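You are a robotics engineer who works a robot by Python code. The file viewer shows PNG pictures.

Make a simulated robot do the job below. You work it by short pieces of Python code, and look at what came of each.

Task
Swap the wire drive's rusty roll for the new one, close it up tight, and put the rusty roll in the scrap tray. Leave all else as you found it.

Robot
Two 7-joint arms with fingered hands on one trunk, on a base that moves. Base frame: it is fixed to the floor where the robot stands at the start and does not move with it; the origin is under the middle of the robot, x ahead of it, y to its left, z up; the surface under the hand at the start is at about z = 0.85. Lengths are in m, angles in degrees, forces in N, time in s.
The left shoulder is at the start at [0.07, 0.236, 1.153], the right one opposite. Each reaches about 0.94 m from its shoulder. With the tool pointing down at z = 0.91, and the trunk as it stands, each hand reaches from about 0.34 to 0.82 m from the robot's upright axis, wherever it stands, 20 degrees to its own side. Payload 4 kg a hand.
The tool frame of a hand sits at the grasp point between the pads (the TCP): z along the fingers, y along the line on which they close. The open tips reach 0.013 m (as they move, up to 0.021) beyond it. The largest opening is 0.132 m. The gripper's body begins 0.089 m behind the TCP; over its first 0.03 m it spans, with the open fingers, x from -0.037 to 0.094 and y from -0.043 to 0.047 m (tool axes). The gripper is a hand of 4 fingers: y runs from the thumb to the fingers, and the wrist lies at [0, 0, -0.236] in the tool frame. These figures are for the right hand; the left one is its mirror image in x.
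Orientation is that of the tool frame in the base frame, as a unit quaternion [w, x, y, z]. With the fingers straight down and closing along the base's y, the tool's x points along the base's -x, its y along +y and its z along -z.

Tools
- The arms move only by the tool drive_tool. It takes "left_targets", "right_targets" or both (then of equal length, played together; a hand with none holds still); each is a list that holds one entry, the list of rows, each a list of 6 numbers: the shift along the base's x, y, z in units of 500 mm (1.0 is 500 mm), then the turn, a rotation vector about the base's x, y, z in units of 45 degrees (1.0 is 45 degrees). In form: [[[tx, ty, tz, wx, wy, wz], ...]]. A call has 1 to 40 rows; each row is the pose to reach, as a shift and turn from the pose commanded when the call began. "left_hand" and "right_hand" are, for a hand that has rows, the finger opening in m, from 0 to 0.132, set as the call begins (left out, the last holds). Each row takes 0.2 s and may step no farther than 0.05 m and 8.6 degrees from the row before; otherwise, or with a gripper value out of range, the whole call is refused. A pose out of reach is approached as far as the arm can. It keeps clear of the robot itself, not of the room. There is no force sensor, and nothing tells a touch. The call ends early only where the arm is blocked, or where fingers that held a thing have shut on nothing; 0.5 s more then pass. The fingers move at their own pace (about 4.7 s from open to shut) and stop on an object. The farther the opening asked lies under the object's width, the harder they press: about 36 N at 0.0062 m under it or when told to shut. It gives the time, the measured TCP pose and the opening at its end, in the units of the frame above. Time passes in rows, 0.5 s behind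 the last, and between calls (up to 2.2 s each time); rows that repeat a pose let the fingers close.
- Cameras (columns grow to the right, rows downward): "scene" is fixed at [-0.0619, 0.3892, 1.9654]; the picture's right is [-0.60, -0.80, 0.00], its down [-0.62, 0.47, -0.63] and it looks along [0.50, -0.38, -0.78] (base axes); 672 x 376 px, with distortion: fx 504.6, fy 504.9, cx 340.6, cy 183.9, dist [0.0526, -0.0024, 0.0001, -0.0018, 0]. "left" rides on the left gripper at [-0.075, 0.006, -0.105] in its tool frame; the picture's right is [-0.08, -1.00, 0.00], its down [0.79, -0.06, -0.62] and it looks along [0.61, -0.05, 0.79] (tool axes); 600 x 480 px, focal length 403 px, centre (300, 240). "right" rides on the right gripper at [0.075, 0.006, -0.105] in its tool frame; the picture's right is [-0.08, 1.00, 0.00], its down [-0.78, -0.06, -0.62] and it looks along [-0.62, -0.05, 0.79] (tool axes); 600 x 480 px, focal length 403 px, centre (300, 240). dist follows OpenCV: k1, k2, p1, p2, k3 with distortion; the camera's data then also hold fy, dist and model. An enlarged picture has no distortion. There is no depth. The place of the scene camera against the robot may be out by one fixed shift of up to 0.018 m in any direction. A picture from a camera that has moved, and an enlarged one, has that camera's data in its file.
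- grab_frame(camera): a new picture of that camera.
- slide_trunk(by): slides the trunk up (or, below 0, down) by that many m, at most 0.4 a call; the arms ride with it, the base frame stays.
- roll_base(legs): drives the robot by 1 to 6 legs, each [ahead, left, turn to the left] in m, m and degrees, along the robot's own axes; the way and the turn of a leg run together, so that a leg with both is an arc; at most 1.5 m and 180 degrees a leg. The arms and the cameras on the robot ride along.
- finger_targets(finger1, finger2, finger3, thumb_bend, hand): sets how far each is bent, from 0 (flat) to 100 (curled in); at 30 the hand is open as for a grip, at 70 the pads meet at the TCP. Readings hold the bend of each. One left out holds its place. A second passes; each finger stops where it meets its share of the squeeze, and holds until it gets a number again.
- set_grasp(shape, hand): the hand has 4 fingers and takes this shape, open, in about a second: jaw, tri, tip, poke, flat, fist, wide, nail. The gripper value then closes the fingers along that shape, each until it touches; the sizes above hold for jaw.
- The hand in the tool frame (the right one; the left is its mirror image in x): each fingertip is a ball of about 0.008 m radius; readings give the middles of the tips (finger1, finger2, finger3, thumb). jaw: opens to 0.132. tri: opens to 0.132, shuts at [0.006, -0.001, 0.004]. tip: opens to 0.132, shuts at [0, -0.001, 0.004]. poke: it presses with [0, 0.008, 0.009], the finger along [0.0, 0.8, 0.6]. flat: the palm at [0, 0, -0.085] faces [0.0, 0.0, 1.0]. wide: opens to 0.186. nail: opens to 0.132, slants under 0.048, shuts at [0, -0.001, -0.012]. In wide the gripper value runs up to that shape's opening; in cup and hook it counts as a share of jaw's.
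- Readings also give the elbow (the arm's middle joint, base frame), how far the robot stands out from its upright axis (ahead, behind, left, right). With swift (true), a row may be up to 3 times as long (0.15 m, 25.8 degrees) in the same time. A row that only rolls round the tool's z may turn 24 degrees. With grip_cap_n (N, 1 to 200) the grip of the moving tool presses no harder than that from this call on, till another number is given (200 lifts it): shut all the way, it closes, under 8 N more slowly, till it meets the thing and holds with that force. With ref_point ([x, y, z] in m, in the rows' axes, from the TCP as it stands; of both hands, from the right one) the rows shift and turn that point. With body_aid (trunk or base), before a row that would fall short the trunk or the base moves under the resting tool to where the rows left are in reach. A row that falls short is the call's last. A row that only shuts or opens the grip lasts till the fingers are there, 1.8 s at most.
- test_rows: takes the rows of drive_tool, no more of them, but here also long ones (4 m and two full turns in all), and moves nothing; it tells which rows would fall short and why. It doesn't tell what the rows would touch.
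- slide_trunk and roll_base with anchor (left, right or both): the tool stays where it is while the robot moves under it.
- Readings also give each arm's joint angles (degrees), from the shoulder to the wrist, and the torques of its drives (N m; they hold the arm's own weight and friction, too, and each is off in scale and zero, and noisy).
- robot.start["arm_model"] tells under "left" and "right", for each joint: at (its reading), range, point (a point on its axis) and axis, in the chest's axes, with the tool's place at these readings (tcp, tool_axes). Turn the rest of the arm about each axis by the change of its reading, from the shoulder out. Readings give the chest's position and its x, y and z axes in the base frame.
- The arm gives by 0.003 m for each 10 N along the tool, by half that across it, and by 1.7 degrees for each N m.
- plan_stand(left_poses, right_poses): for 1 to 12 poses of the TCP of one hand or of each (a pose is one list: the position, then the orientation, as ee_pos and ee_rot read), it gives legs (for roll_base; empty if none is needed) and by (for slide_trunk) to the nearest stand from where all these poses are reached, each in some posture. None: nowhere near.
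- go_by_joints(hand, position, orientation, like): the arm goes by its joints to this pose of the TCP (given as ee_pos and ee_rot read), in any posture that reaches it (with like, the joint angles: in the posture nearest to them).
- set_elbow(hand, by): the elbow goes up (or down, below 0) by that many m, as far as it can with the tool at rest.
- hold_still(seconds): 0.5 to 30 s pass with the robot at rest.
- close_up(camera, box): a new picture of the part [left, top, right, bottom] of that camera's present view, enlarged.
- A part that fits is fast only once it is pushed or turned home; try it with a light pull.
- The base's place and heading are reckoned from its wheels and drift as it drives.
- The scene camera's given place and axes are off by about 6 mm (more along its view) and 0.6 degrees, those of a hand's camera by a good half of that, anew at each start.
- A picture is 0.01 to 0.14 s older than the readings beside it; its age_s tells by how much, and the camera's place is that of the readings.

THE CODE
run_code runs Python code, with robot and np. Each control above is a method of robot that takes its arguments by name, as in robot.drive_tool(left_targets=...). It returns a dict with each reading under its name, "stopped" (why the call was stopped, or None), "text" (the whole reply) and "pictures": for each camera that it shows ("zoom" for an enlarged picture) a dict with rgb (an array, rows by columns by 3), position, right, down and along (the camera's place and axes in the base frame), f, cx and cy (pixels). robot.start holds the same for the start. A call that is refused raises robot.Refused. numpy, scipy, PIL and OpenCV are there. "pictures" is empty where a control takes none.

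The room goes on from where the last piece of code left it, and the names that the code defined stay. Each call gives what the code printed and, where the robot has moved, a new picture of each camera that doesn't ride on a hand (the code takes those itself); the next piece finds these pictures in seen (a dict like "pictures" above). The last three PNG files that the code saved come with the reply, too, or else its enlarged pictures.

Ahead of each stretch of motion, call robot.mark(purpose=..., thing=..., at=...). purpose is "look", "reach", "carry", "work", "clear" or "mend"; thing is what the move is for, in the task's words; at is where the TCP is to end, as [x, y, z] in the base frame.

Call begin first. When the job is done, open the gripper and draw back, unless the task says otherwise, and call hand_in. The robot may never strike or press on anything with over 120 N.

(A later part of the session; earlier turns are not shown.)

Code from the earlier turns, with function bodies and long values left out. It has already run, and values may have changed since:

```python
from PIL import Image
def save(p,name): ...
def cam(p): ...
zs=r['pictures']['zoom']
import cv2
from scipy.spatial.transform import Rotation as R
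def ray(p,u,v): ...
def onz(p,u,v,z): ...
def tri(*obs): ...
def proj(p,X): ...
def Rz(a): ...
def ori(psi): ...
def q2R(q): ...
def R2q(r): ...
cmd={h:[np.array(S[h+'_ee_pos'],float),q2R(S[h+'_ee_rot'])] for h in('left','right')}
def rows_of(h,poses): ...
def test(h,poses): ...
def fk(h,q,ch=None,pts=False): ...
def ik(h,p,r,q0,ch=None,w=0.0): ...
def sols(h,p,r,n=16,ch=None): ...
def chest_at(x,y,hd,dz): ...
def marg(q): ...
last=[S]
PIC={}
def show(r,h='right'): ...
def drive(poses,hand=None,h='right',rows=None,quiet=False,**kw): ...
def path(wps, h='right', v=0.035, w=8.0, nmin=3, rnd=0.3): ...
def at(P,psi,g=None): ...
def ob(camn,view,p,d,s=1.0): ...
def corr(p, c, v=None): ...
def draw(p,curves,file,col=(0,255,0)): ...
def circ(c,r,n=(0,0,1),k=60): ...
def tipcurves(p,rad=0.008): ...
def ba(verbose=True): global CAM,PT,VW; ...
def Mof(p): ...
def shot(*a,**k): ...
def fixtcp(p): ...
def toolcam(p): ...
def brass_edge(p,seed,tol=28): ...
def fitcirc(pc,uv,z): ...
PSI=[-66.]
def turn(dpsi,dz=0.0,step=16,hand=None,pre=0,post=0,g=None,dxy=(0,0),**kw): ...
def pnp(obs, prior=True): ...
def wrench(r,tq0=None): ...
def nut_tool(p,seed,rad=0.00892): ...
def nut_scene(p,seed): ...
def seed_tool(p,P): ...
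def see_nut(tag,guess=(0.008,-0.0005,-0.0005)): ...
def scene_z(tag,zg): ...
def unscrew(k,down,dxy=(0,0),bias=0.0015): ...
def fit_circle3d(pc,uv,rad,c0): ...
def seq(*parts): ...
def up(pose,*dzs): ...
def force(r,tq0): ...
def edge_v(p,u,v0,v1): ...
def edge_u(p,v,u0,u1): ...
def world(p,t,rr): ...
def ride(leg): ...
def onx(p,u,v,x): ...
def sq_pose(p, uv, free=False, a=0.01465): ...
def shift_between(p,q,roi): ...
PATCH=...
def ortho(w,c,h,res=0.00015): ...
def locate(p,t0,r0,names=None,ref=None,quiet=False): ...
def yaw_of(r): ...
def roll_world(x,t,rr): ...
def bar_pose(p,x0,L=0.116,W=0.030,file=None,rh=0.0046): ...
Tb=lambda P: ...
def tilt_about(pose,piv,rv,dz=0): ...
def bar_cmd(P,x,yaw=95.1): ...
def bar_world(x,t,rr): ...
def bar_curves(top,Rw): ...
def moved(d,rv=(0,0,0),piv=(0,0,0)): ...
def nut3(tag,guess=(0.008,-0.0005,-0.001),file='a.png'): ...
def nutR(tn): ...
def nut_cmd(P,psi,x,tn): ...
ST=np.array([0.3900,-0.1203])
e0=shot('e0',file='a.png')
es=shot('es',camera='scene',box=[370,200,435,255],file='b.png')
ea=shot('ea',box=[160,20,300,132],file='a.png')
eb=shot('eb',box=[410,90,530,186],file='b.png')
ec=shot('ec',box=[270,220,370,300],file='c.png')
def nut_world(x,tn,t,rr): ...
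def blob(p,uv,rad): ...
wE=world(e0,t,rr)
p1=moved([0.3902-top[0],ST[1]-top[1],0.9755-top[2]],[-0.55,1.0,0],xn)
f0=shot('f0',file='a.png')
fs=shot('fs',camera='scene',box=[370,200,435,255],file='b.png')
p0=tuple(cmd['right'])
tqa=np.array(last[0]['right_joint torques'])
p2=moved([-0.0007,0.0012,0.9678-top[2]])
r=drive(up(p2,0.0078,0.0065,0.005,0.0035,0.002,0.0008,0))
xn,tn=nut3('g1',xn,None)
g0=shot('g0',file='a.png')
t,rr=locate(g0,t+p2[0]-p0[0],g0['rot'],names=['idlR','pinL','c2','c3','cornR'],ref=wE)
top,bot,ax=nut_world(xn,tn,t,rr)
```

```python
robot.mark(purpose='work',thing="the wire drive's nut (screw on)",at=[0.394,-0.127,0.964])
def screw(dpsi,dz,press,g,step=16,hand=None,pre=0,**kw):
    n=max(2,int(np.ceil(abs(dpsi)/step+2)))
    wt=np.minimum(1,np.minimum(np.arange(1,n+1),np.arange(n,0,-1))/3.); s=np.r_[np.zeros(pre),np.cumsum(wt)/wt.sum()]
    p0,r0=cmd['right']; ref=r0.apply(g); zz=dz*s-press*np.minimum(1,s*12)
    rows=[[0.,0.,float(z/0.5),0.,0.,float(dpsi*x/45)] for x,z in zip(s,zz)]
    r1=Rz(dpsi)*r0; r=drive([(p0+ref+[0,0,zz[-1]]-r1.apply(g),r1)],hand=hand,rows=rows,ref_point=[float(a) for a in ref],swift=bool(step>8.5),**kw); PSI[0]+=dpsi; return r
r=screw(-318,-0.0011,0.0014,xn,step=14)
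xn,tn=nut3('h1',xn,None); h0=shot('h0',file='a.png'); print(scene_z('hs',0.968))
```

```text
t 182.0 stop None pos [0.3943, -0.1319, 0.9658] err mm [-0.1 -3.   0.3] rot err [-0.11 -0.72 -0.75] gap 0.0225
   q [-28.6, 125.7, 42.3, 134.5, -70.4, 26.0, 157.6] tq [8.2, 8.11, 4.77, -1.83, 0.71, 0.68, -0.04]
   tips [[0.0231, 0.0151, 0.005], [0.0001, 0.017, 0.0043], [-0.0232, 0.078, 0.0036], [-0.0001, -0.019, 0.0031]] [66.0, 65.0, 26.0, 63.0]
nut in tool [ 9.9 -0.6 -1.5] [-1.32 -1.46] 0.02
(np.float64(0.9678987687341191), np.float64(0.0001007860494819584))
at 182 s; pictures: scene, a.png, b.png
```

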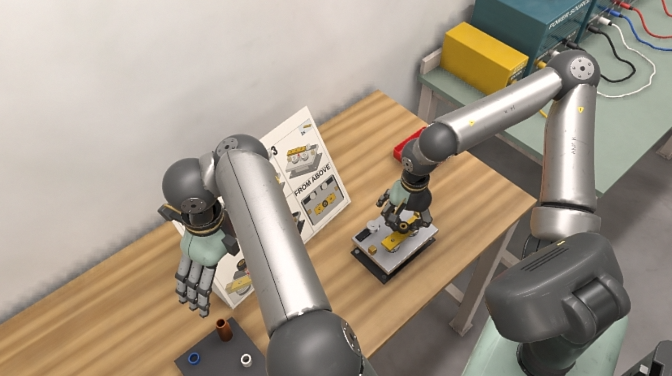

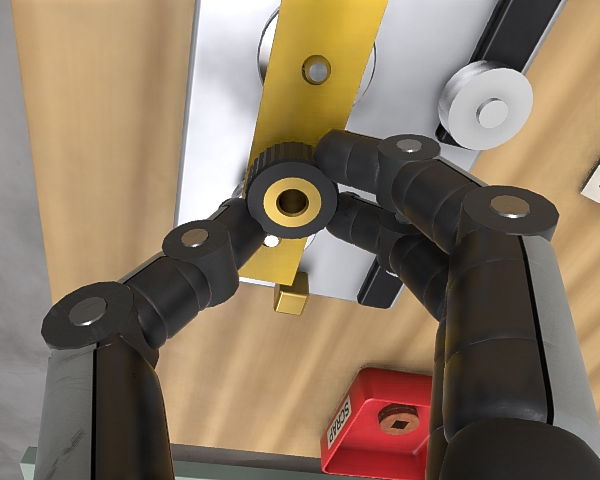

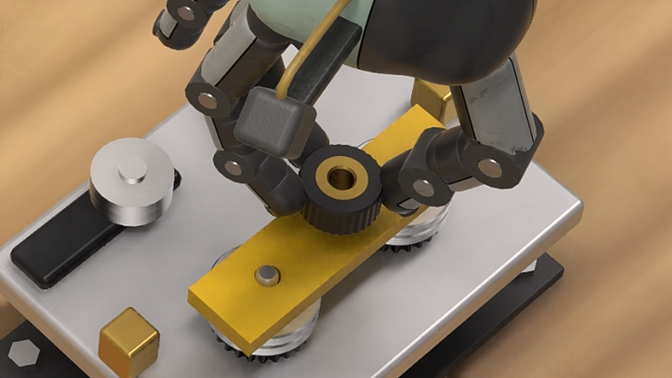

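```python
def rows_of(h,poses):
    p0,r0=cmd[h]; out=[]; prev=np.zeros(3)
    for p,r in poses:
        v=(r*r0.inv()).as_rotvec(degrees=True); a=np.linalg.norm(v)
        if a>1e-6:
            v2=v*(a-360)/a
            if np.linalg.norm(v2-prev)<np.linalg.norm(v-prev): v=v2
        prev=v; out.append([float(x) for x in np.r_[(np.array(p)-p0)/0.5,v/45]])
    return out
def rewind(psi1,P1,g0,g1,step=24):
    p0,r0=cmd['right']; P0=p0+r0.apply(g0); psi0=PSI[0]; tl=(ori(psi0).inv()*r0).as_rotvec()
    n=int(np.ceil(abs(psi1-psi0)/step+2)); wt=np.minimum(1,np.minimum(np.arange(1,n+1),np.arange(n,0,-1))/3.); s=np.r_[0,np.cumsum(wt)/wt.sum()]
    ps=[]
    for x in s:
        rr=ori(psi0+(psi1-psi0)*x)*R.from_rotvec(tl*(1-x)); ps.append((P0+(P1-P0)*x-rr.apply(g0+(g1-g0)*x),rr))
    r=drive(ps,hand=0.040,swift=True,quiet=True); PSI[0]=psi1; return r
G3=np.array([0.008,-0.0005,-0.001])
Pc=cmd['right'][0]+cmd['right'][1].apply(xn); print(Pc)
Pc=Pc+[0.0004,-0.0005,0.0012]
r=rewind(254,Pc,xn,G3)
xn,tn=nut3('i0',G3,None); print(scene_z('i0s',0.968))
assert np.linalg.norm(xn-G3)<0.0025
r=screw(-322,-0.00112,0.0004,xn,step=18,hand=0.015,pre=1,grip_cap_n=200)
x2,tn=nut3('i1',xn); print(scene_z('i1s',0.967))
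```

```text
[ 0.3898 -0.1202  0.9673]
nut in tool [ 8.  -1.1 -0.8] [ 0.18 -0.4 ] 0.021
(np.float64(0.9679113239020105), np.float64(0.00010006490726811938))
t 192.1 stop None pos [0.3914, -0.1314, 0.9644] err mm [-2.3 -3.9 -1.6] rot err [ 0.12 -0.64 -0.81] gap 0.022
   q [-29.3, 127.7, 43.0, 134.3, -70.7, 26.5, 160.7] tq [10.66, 7.94, 5.07, -2.86, 0.43, 0.06, -0.07]
   tips [[0.0226, 0.0133, 0.0035], [-0.0001, 0.018, 0.0045], [-0.0236, 0.0771, 0.0037], [0.0001, -0.0195, 0.0022]] [68.0, 64.0, 27.0, 63.0]
nut in tool [ 8.4 -0.6 -1.2] [ 0.02 -0.74] 0.021
(np.float64(0.9667506829278858), np.float64(0.00010361435224221962))
at 192 s; pictures: scene, a.png, b.png
```

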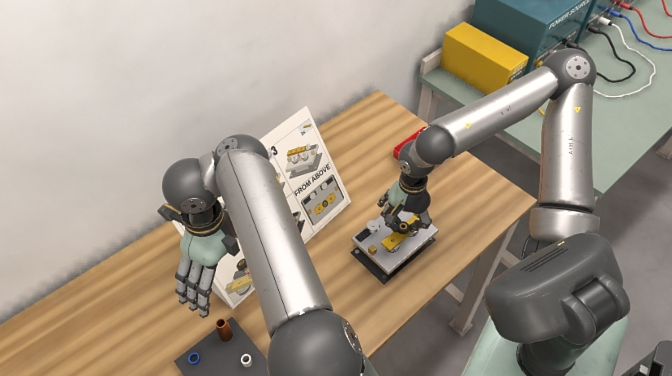

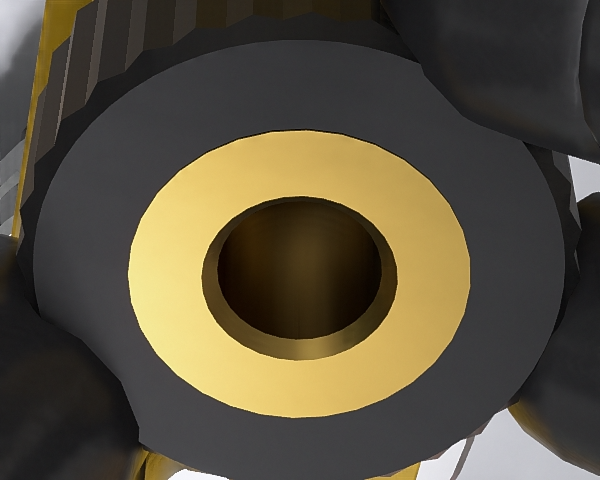

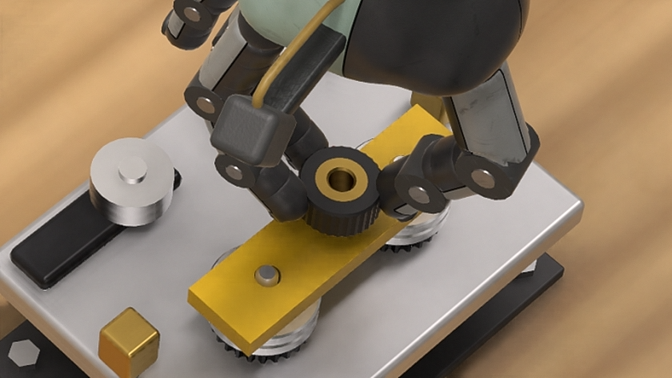

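```python
for k in (1,2):
    Pc=Pc+[0,0,-0.00112]
    r=rewind(254,Pc,xn,G3)
    xn,tn=nut3('j%d0'%k,G3,None)
    assert np.linalg.norm(xn-G3)<0.0025
    r=screw(-322,-0.00112,0.0003,xn,step=18,hand=0.015,pre=1)
    x2,tn=nut3('j%d1'%k,xn); z=scene_z('j%ds'%k,0.9667-k*0.0011); print(z)
    if r['stopped'] or abs(r['right_joint torques'][6])>0.25: break
```

```text
nut in tool [ 8.6 -0.7 -1.2] [ 0.2  -0.72] 0.021
t 202.3 stop None pos [0.3927, -0.1312, 0.9631] err mm [-1.3 -3.4 -1.8] rot err [-0.13 -1.02 -0.65] gap 0.0213
   q [-29.6, 127.9, 43.0, 134.6, -70.6, 25.9, 160.8] tq [11.38, 7.85, 7.07, -2.99, 1.8, 0.29, -0.01]
   tips [[0.023, 0.0151, 0.0033], [-0.0002, 0.0171, 0.0039], [-0.0229, 0.0892, -0.0008], [0.0001, -0.0165, 0.0026]] [66.0, 65.0, 15.0, 64.0]
nut in tool [ 9.5 -0.2 -1.7] [ 0.36 -0.99] 0.02
(np.float64(0.9657238464974447), np.float64(0.00011215797186643591))
nut in tool [ 8.2 -1.  -0.9] [ 0.38 -0.77] 0.021
t 212.7 stop None pos [0.3925, -0.1328, 0.9618] err mm [-1.3 -5.2 -2. ] rot err [ 0.06 -0.73 -0.9 ] gap 0.0215
   q [-29.9, 127.7, 43.1, 134.3, -70.7, 26.0, 160.7] tq [11.39, 8.2, 6.46, -2.38, 0.99, 0.35, -0.03]
   tips [[0.0237, 0.0139, 0.0038], [0.0006, 0.0159, 0.0036], [-0.0234, 0.077, 0.0032], [0.0001, -0.0175, 0.0023]] [67.0, 65.0, 27.0, 63.0]
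nut in tool [ 9.6 -0.8 -1.7] [ 0.18 -0.69] 0.021
(np.float64(0.9645898672828961), np.float64(9.953694389115564e-05))
at 213 s; pictures: scene, a.png, b.png
```

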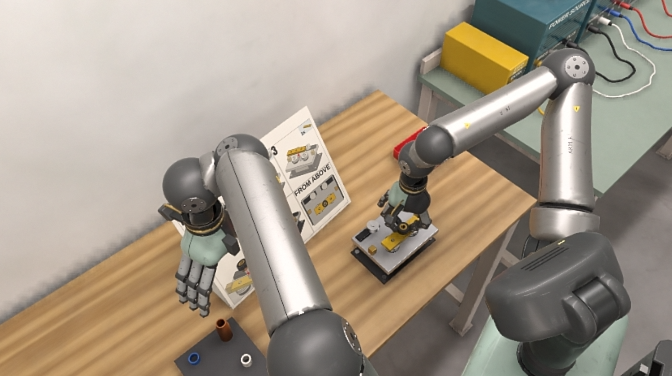

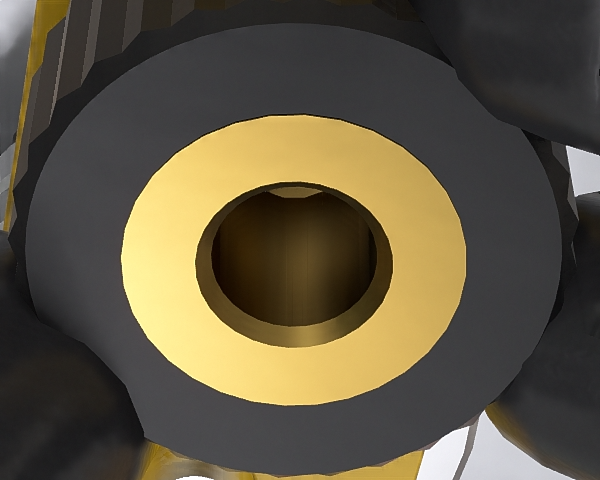

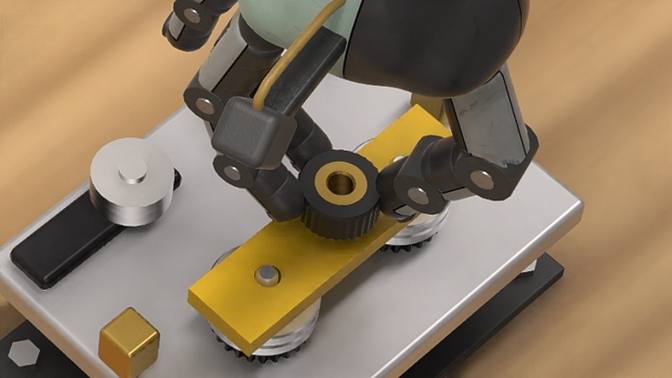

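```python
Pc=Pc+[0,-0.0004,-0.00112]
r=rewind(254,Pc,xn,G3)
xn,tn=nut3('k0',G3,None)
assert np.linalg.norm(xn-G3)<0.0025
robot.mark(purpose='work',thing="the wire drive's nut (tighten)",at=[0.397,-0.121,0.963])
r=screw(-175,-0.0006,0.0,xn,step=14,hand=0.0,pre=1)
x2,tn=nut3('k1',xn,'a.png')
for k in range(4):
    if r['stopped'] or abs(r['right_joint torques'][6]+0.05)>0.15: break
    r=screw(-30,-0.00005,0.0,xn,step=8)
    x2,tn=nut3('k%d'%(k+2),xn,'b.png')
print(PSI)
p=shot('ks',camera='scene',box=[370,200,435,255],file='c.png')
```

```text
nut in tool [ 8.7 -0.7  0. ] [ 0.49 -0.68] 0.021
t 222.6 stop None pos [0.3905, -0.1124, 0.9621] err mm [-0.6 -0.6 -1.4] rot err [ 0.3   0.54 -0.77] gap 0.0204
   q [-28.0, 133.0, 39.1, 133.5, -64.0, 28.1, 16.3] tq [9.88, 6.98, 4.51, -1.62, -0.4, 0.76, 0.06]
   tips [[0.0224, 0.0135, 0.0038], [0.0004, 0.0174, 0.0041], [-0.0234, 0.0874, -0.0003], [-0.0004, -0.0193, 0.0013]] [67.0, 65.0, 17.0, 63.0]
nut in tool [ 8.7 -0.9 -0.9] [ 0.36 -0.76] 0.021
t 224.1 stop None pos [0.3945, -0.115, 0.9636] err mm [-0.8 -1.6  0.1] rot err [ 0.73  0.33 -0.59] gap 0.0204
   q [-28.2, 131.9, 39.3, 133.0, -64.7, 27.6, 45.0] tq [10.69, 6.73, 3.88, -1.87, -0.43, 0.87, 0.09]
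   tips [[0.0224, 0.0135, 0.0038], [0.0004, 0.0174, 0.0041], [-0.0234, 0.0874, -0.0003], [-0.0004, -0.0193, 0.0013]] [67.0, 65.0, 17.0, 63.0]
nut in tool [ 8.6 -0.9 -1. ] [ 0.45 -0.68] 0.02
t 225.6 stop None pos [0.3977, -0.1202, 0.9616] err mm [-0.4 -3.3 -1.8] rot err [ 0.72 -0.11 -0.11] gap 0.0204
   q [-29.1, 130.6, 40.4, 132.9, -66.5, 26.9, 73.6] tq [10.06, 6.79, 4.18, -1.62, -0.53, 0.77, 0.43]
   tips [[0.0224, 0.0135, 0.0038], [0.0004, 0.0174, 0.0041], [-0.0234, 0.0874, -0.0003], [-0.0007, -0.0174, 0.0024]] [67.0, 65.0, 17.0, 63.0]
nut in tool [ 8.5 -0.7 -1.2] [ 0.22 -0.83] 0.021
[19]
at 226 s; pictures: scene, a.png, b.png, c.png
```

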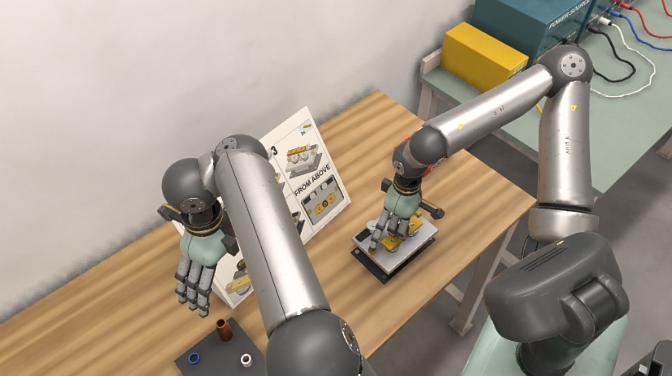

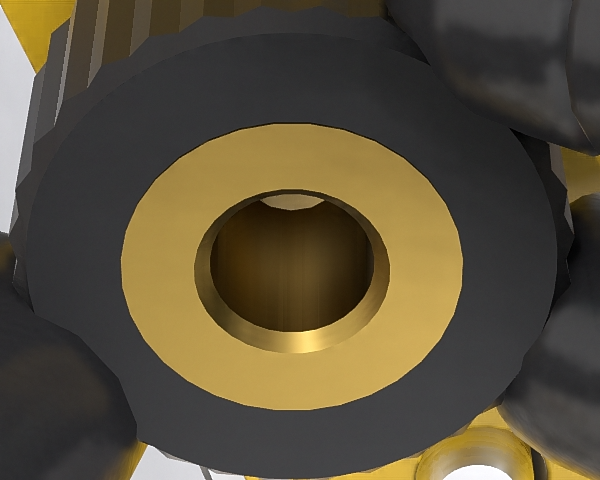

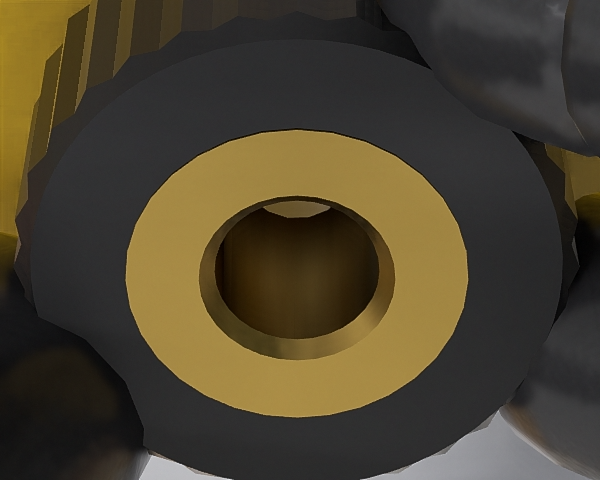

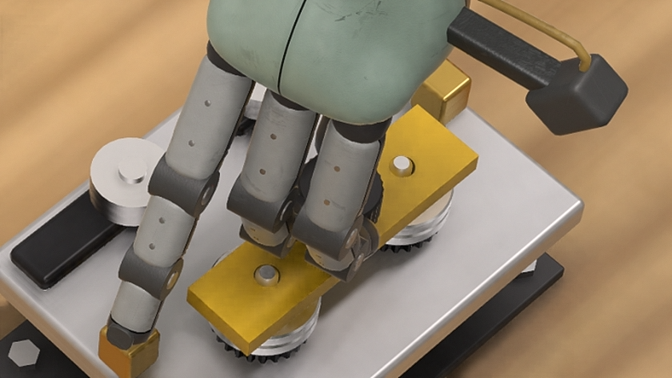

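```python
r=screw(-16,0.0,0.0,xn,step=5)
x4,tn=nut3('k4',xn,None)
def unwrap(tag):
    p=PIC[tag]; pc=toolcam(p); x,tn,_=fit_circle3d(pc,brass_edge(p,seed_tool(p,xn)),0.00898,xn)
    a=np.radians(np.arange(-100,260,0.4)); rad=np.arange(0.0135,0.0162,0.00003)[:,None]
    P=np.stack([rad*np.cos(a),rad*np.sin(a),0*rad*a+0.001],-1); uv=proj(pc,nutR(tn).apply(P.reshape(-1,3)).reshape(P.shape)+x).astype(np.float32)
    return (255*(cv2.remap(p['rgb'],uv[...,0],uv[...,1],cv2.INTER_LINEAR)/255.)**0.6).astype(np.uint8)
Image.fromarray(np.vstack([unwrap(k) for k in ('k0','k1','k2','k3','k4')])).save('a.png'); save(PIC['k4'],'b.png')
```

```text
t 227.0 stop None pos [0.3977, -0.1227, 0.9612] err mm [-1.1 -3.5 -2.2] rot err [ 0.69 -0.21  0.32] gap 0.0206
   q [-29.0, 130.1, 40.3, 132.9, -66.9, 26.7, 88.5] tq [10.14, 7.24, 4.41, -3.33, -0.52, 0.02, 0.6]
   tips [[0.0224, 0.0135, 0.0038], [0.0004, 0.0174, 0.0041], [-0.0234, 0.0874, -0.0003], [-0.0007, -0.0174, 0.0024]] [68.0, 65.0, 17.0, 63.0]
nut in tool [ 8.1 -0.4 -1.3] [ 0.3  -0.81] 0.021
at 227 s; pictures: scene, a.png, b.png
```

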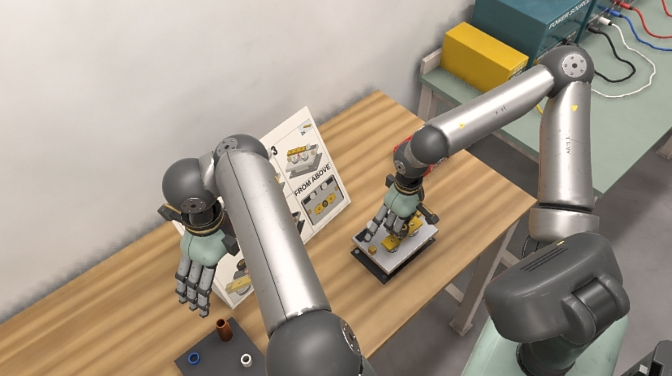

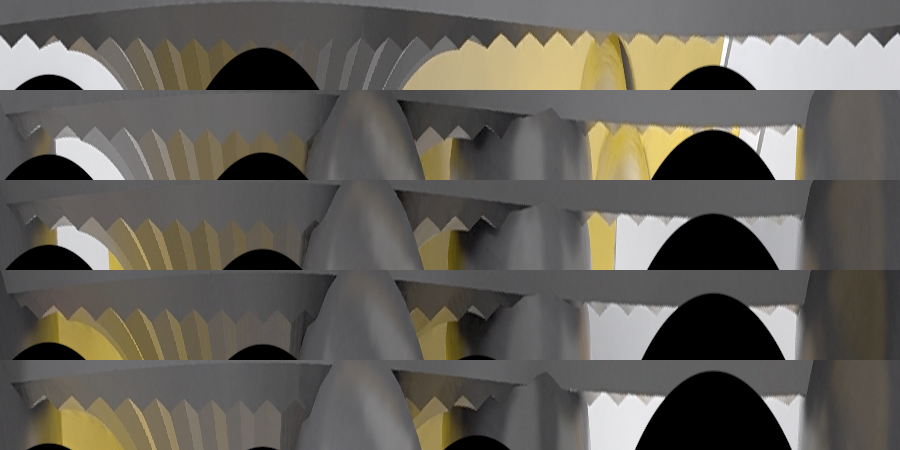

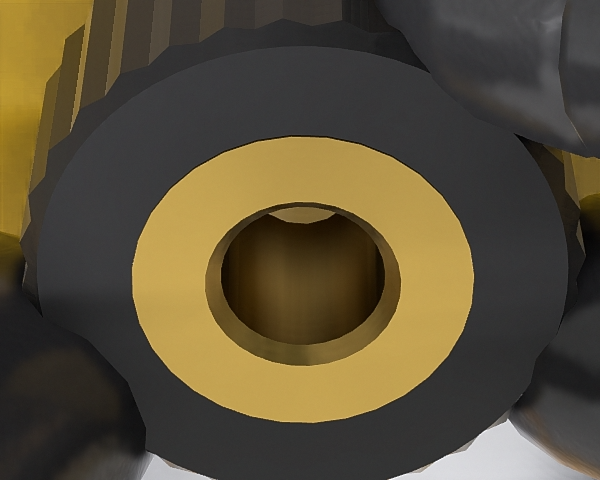

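```python
def facets(tag,r0,z0):
    p=PIC[tag]; pc=toolcam(p); x,tn,_=fit_circle3d(pc,brass_edge(p,seed_tool(p,xn)),0.00898,xn)
    a=np.radians(np.arange(0,360,0.5)); rad=np.arange(r0-0.0004,r0+0.0004,0.00001)[:,None]
    P=np.stack([rad*np.cos(a),rad*np.sin(a),0*rad*a+z0],-1); uv=proj(pc,nutR(tn).apply(P.reshape(-1,3)).reshape(P.shape)+x).astype(np.float32)
    im=cv2.remap(p['rgb'].astype(np.float32).mean(2),uv[...,0],uv[...,1],cv2.INTER_CUBIC); g=np.abs(np.gradient(cv2.GaussianBlur(im,(1,9),0),axis=0)); g=np.clip(g-0.5*g.max(0),0,None)+1e-9
    e=(g*rad).sum(0)/g.sum(0); e=np.clip(e-cv2.blur(np.tile(e,3)[None],(61,1))[0,720:1440],-8e-5,8e-5); Fq=np.fft.rfft(e); k=10+np.argsort(-np.abs(Fq[10:70]))[:2]
    return [(int(i),round(float(abs(Fq[i])/360*1e6)),round(float(-np.degrees(np.angle(Fq[i]))/i),1)) for i in k]
for tag in ('k1','k2','k3','k4'): print(tag,facets(tag,0.009,0),facets(tag,0.0052,0),facets(tag,0.0043,0.0009),facets(tag,0.0139,0))
```

```text
k1 [(32, 16, -0.7), (64, 5, -0.6)] [(32, 7, -0.8), (13, 7, 5.0)] [(11, 18, 4.5), (12, 18, 4.3)] [(15, 21, 7.7), (17, 14, 4.3)]
k2 [(32, 16, -2.0), (64, 5, -2.1)] [(32, 10, -2.0), (14, 3, 7.7)] [(12, 14, 7.3), (11, 14, 7.1)] [(17, 22, 3.2), (15, 19, 6.1)]
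k3 [(32, 16, 5.1), (64, 4, -0.5)] [(32, 7, 4.9), (64, 4, -0.6)] [(13, 12, 4.4), (18, 11, -6.0)] [(18, 21, 5.8), (21, 19, -5.2)]
k4 [(32, 16, 1.2), (64, 5, 1.2)] [(32, 9, 1.1), (16, 5, 5.4)] [(12, 18, 4.4), (13, 14, 3.8)] [(21, 17, 6.8), (14, 17, 2.2)]
at 227 s; pictures: none, as the robot has not moved
```

```python
r=screw(-6,0.0,0.0,xn,step=4)
x5,tn=nut3('k5',xn,'a.png')
for tag in ('k4','k5'): print(tag,facets(tag,0.009,0),facets(tag,0.0052,0))
```

```text
t 228.1 stop None pos [0.3969, -0.1232, 0.9623] err mm [-1.9 -3.1 -1.1] rot err [ 0.56 -0.47  0.48] gap 0.0204
   q [-29.6, 129.6, 41.4, 133.0, -67.9, 26.4, 94.5] tq [10.61, 6.94, 4.52, -2.68, -0.21, 0.33, 0.74]
   tips [[0.0233, 0.0115, 0.0044], [0.0004, 0.0174, 0.0041], [-0.0234, 0.0874, -0.0003], [-0.0007, -0.0174, 0.0024]] [68.0, 65.0, 17.0, 63.0]
nut in tool [ 8.  -0.4 -1.4] [ 0.06 -0.94] 0.02
k4 [(32, 16, 1.2), (64, 5, 1.2)] [(32, 9, 1.1), (16, 5, 5.4)]
k5 [(32, 16, -0.4), (64, 5, -0.4)] [(32, 7, -0.2), (21, 4, -3.5)]
at 228 s; pictures: scene, a.png
```

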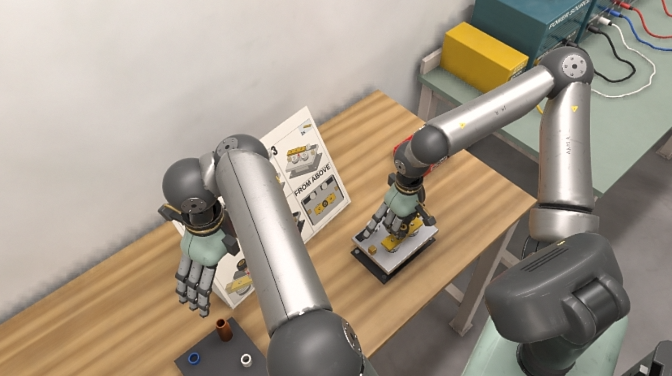

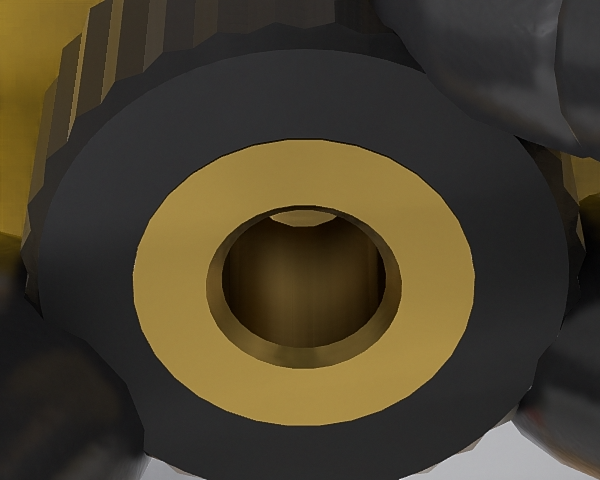

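```python
robot.mark(purpose='clear',thing="the wire drive's nut",at=[0.41,-0.24,1.08])
p0=tuple(cmd['right'])
r=drive([p0],hand=0.046,quiet=True)
x6,tn=nut3('k6',xn,None); print(facets('k6',0.009,0))
ps=seq(up(p0,0.006,0.02),([(p0[0]+[0,-0.005,0.06],p0[1]),(np.array([0.41,-0.24,1.08]),p0[1])],{}))
r=drive(ps,hand=0.10)
p=shot('end',camera='scene',box=[370,208,430,258],file='a.png'); print('nut height now / at start',nut_scene(p,(336,143))[0],nut_scene(zs,(336,143))[0])
p=shot('end2',camera='scene',box=[385,120,465,185],file='b.png')
p=shot('end3',file='c.png')
```

```text
nut in tool [ 7.6 -0.6 -1.4] [ 0.46 -0.64] 0.02
[(32, 16, -2.7), (64, 5, -2.8)]
t 232.0 stop None pos [0.4087, -0.2429, 1.0794] err mm [-1.3 -2.9 -0.6] rot err [ 0.68 -0.36 -0.55] gap 0.0976
   q [6.1, 134.8, 11.0, 123.9, -72.9, 45.4, 67.0] tq [5.62, 11.15, 4.65, -4.69, 0.03, -0.22, 0.0]
   tips [[0.0231, 0.0582, 0.0045], [-0.0004, 0.0565, 0.0051], [-0.0231, 0.102, -0.0119], [-0.0008, -0.0591, 0.004]] [40.0, 40.0, 1.0, 41.0]
nut height now / at start [ 0.3899 -0.1202  0.9637] [ 0.3898 -0.1202  0.9638]
at 232 s; pictures: scene, a.png, b.png, c.png
```

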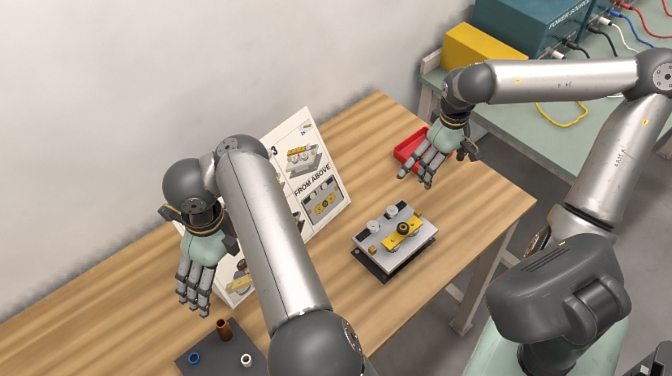

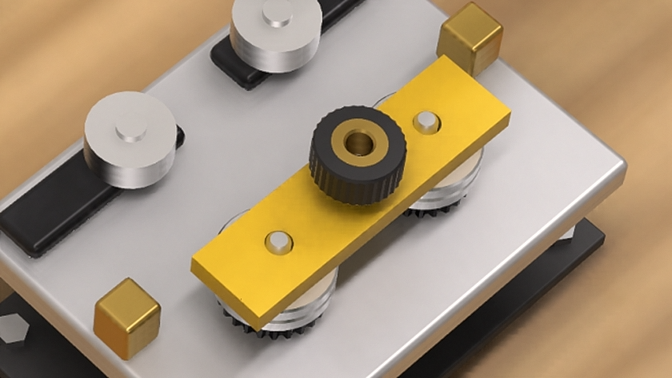

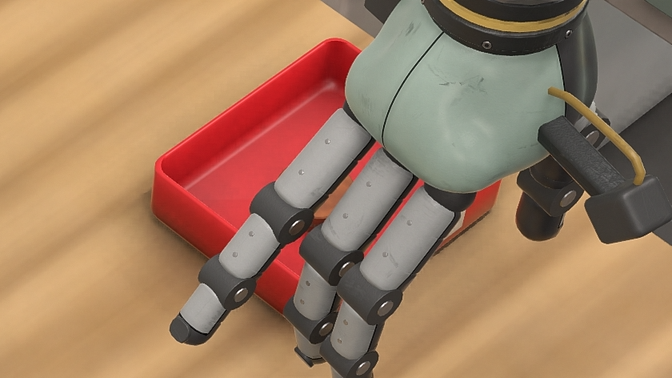

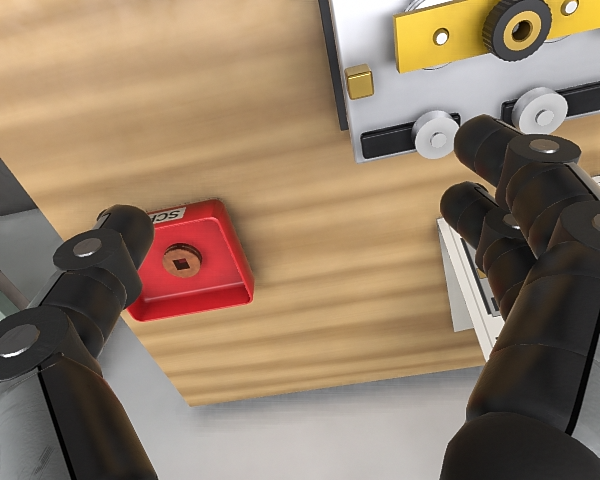

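Request:
hand_in()

```text
Handed in.
```

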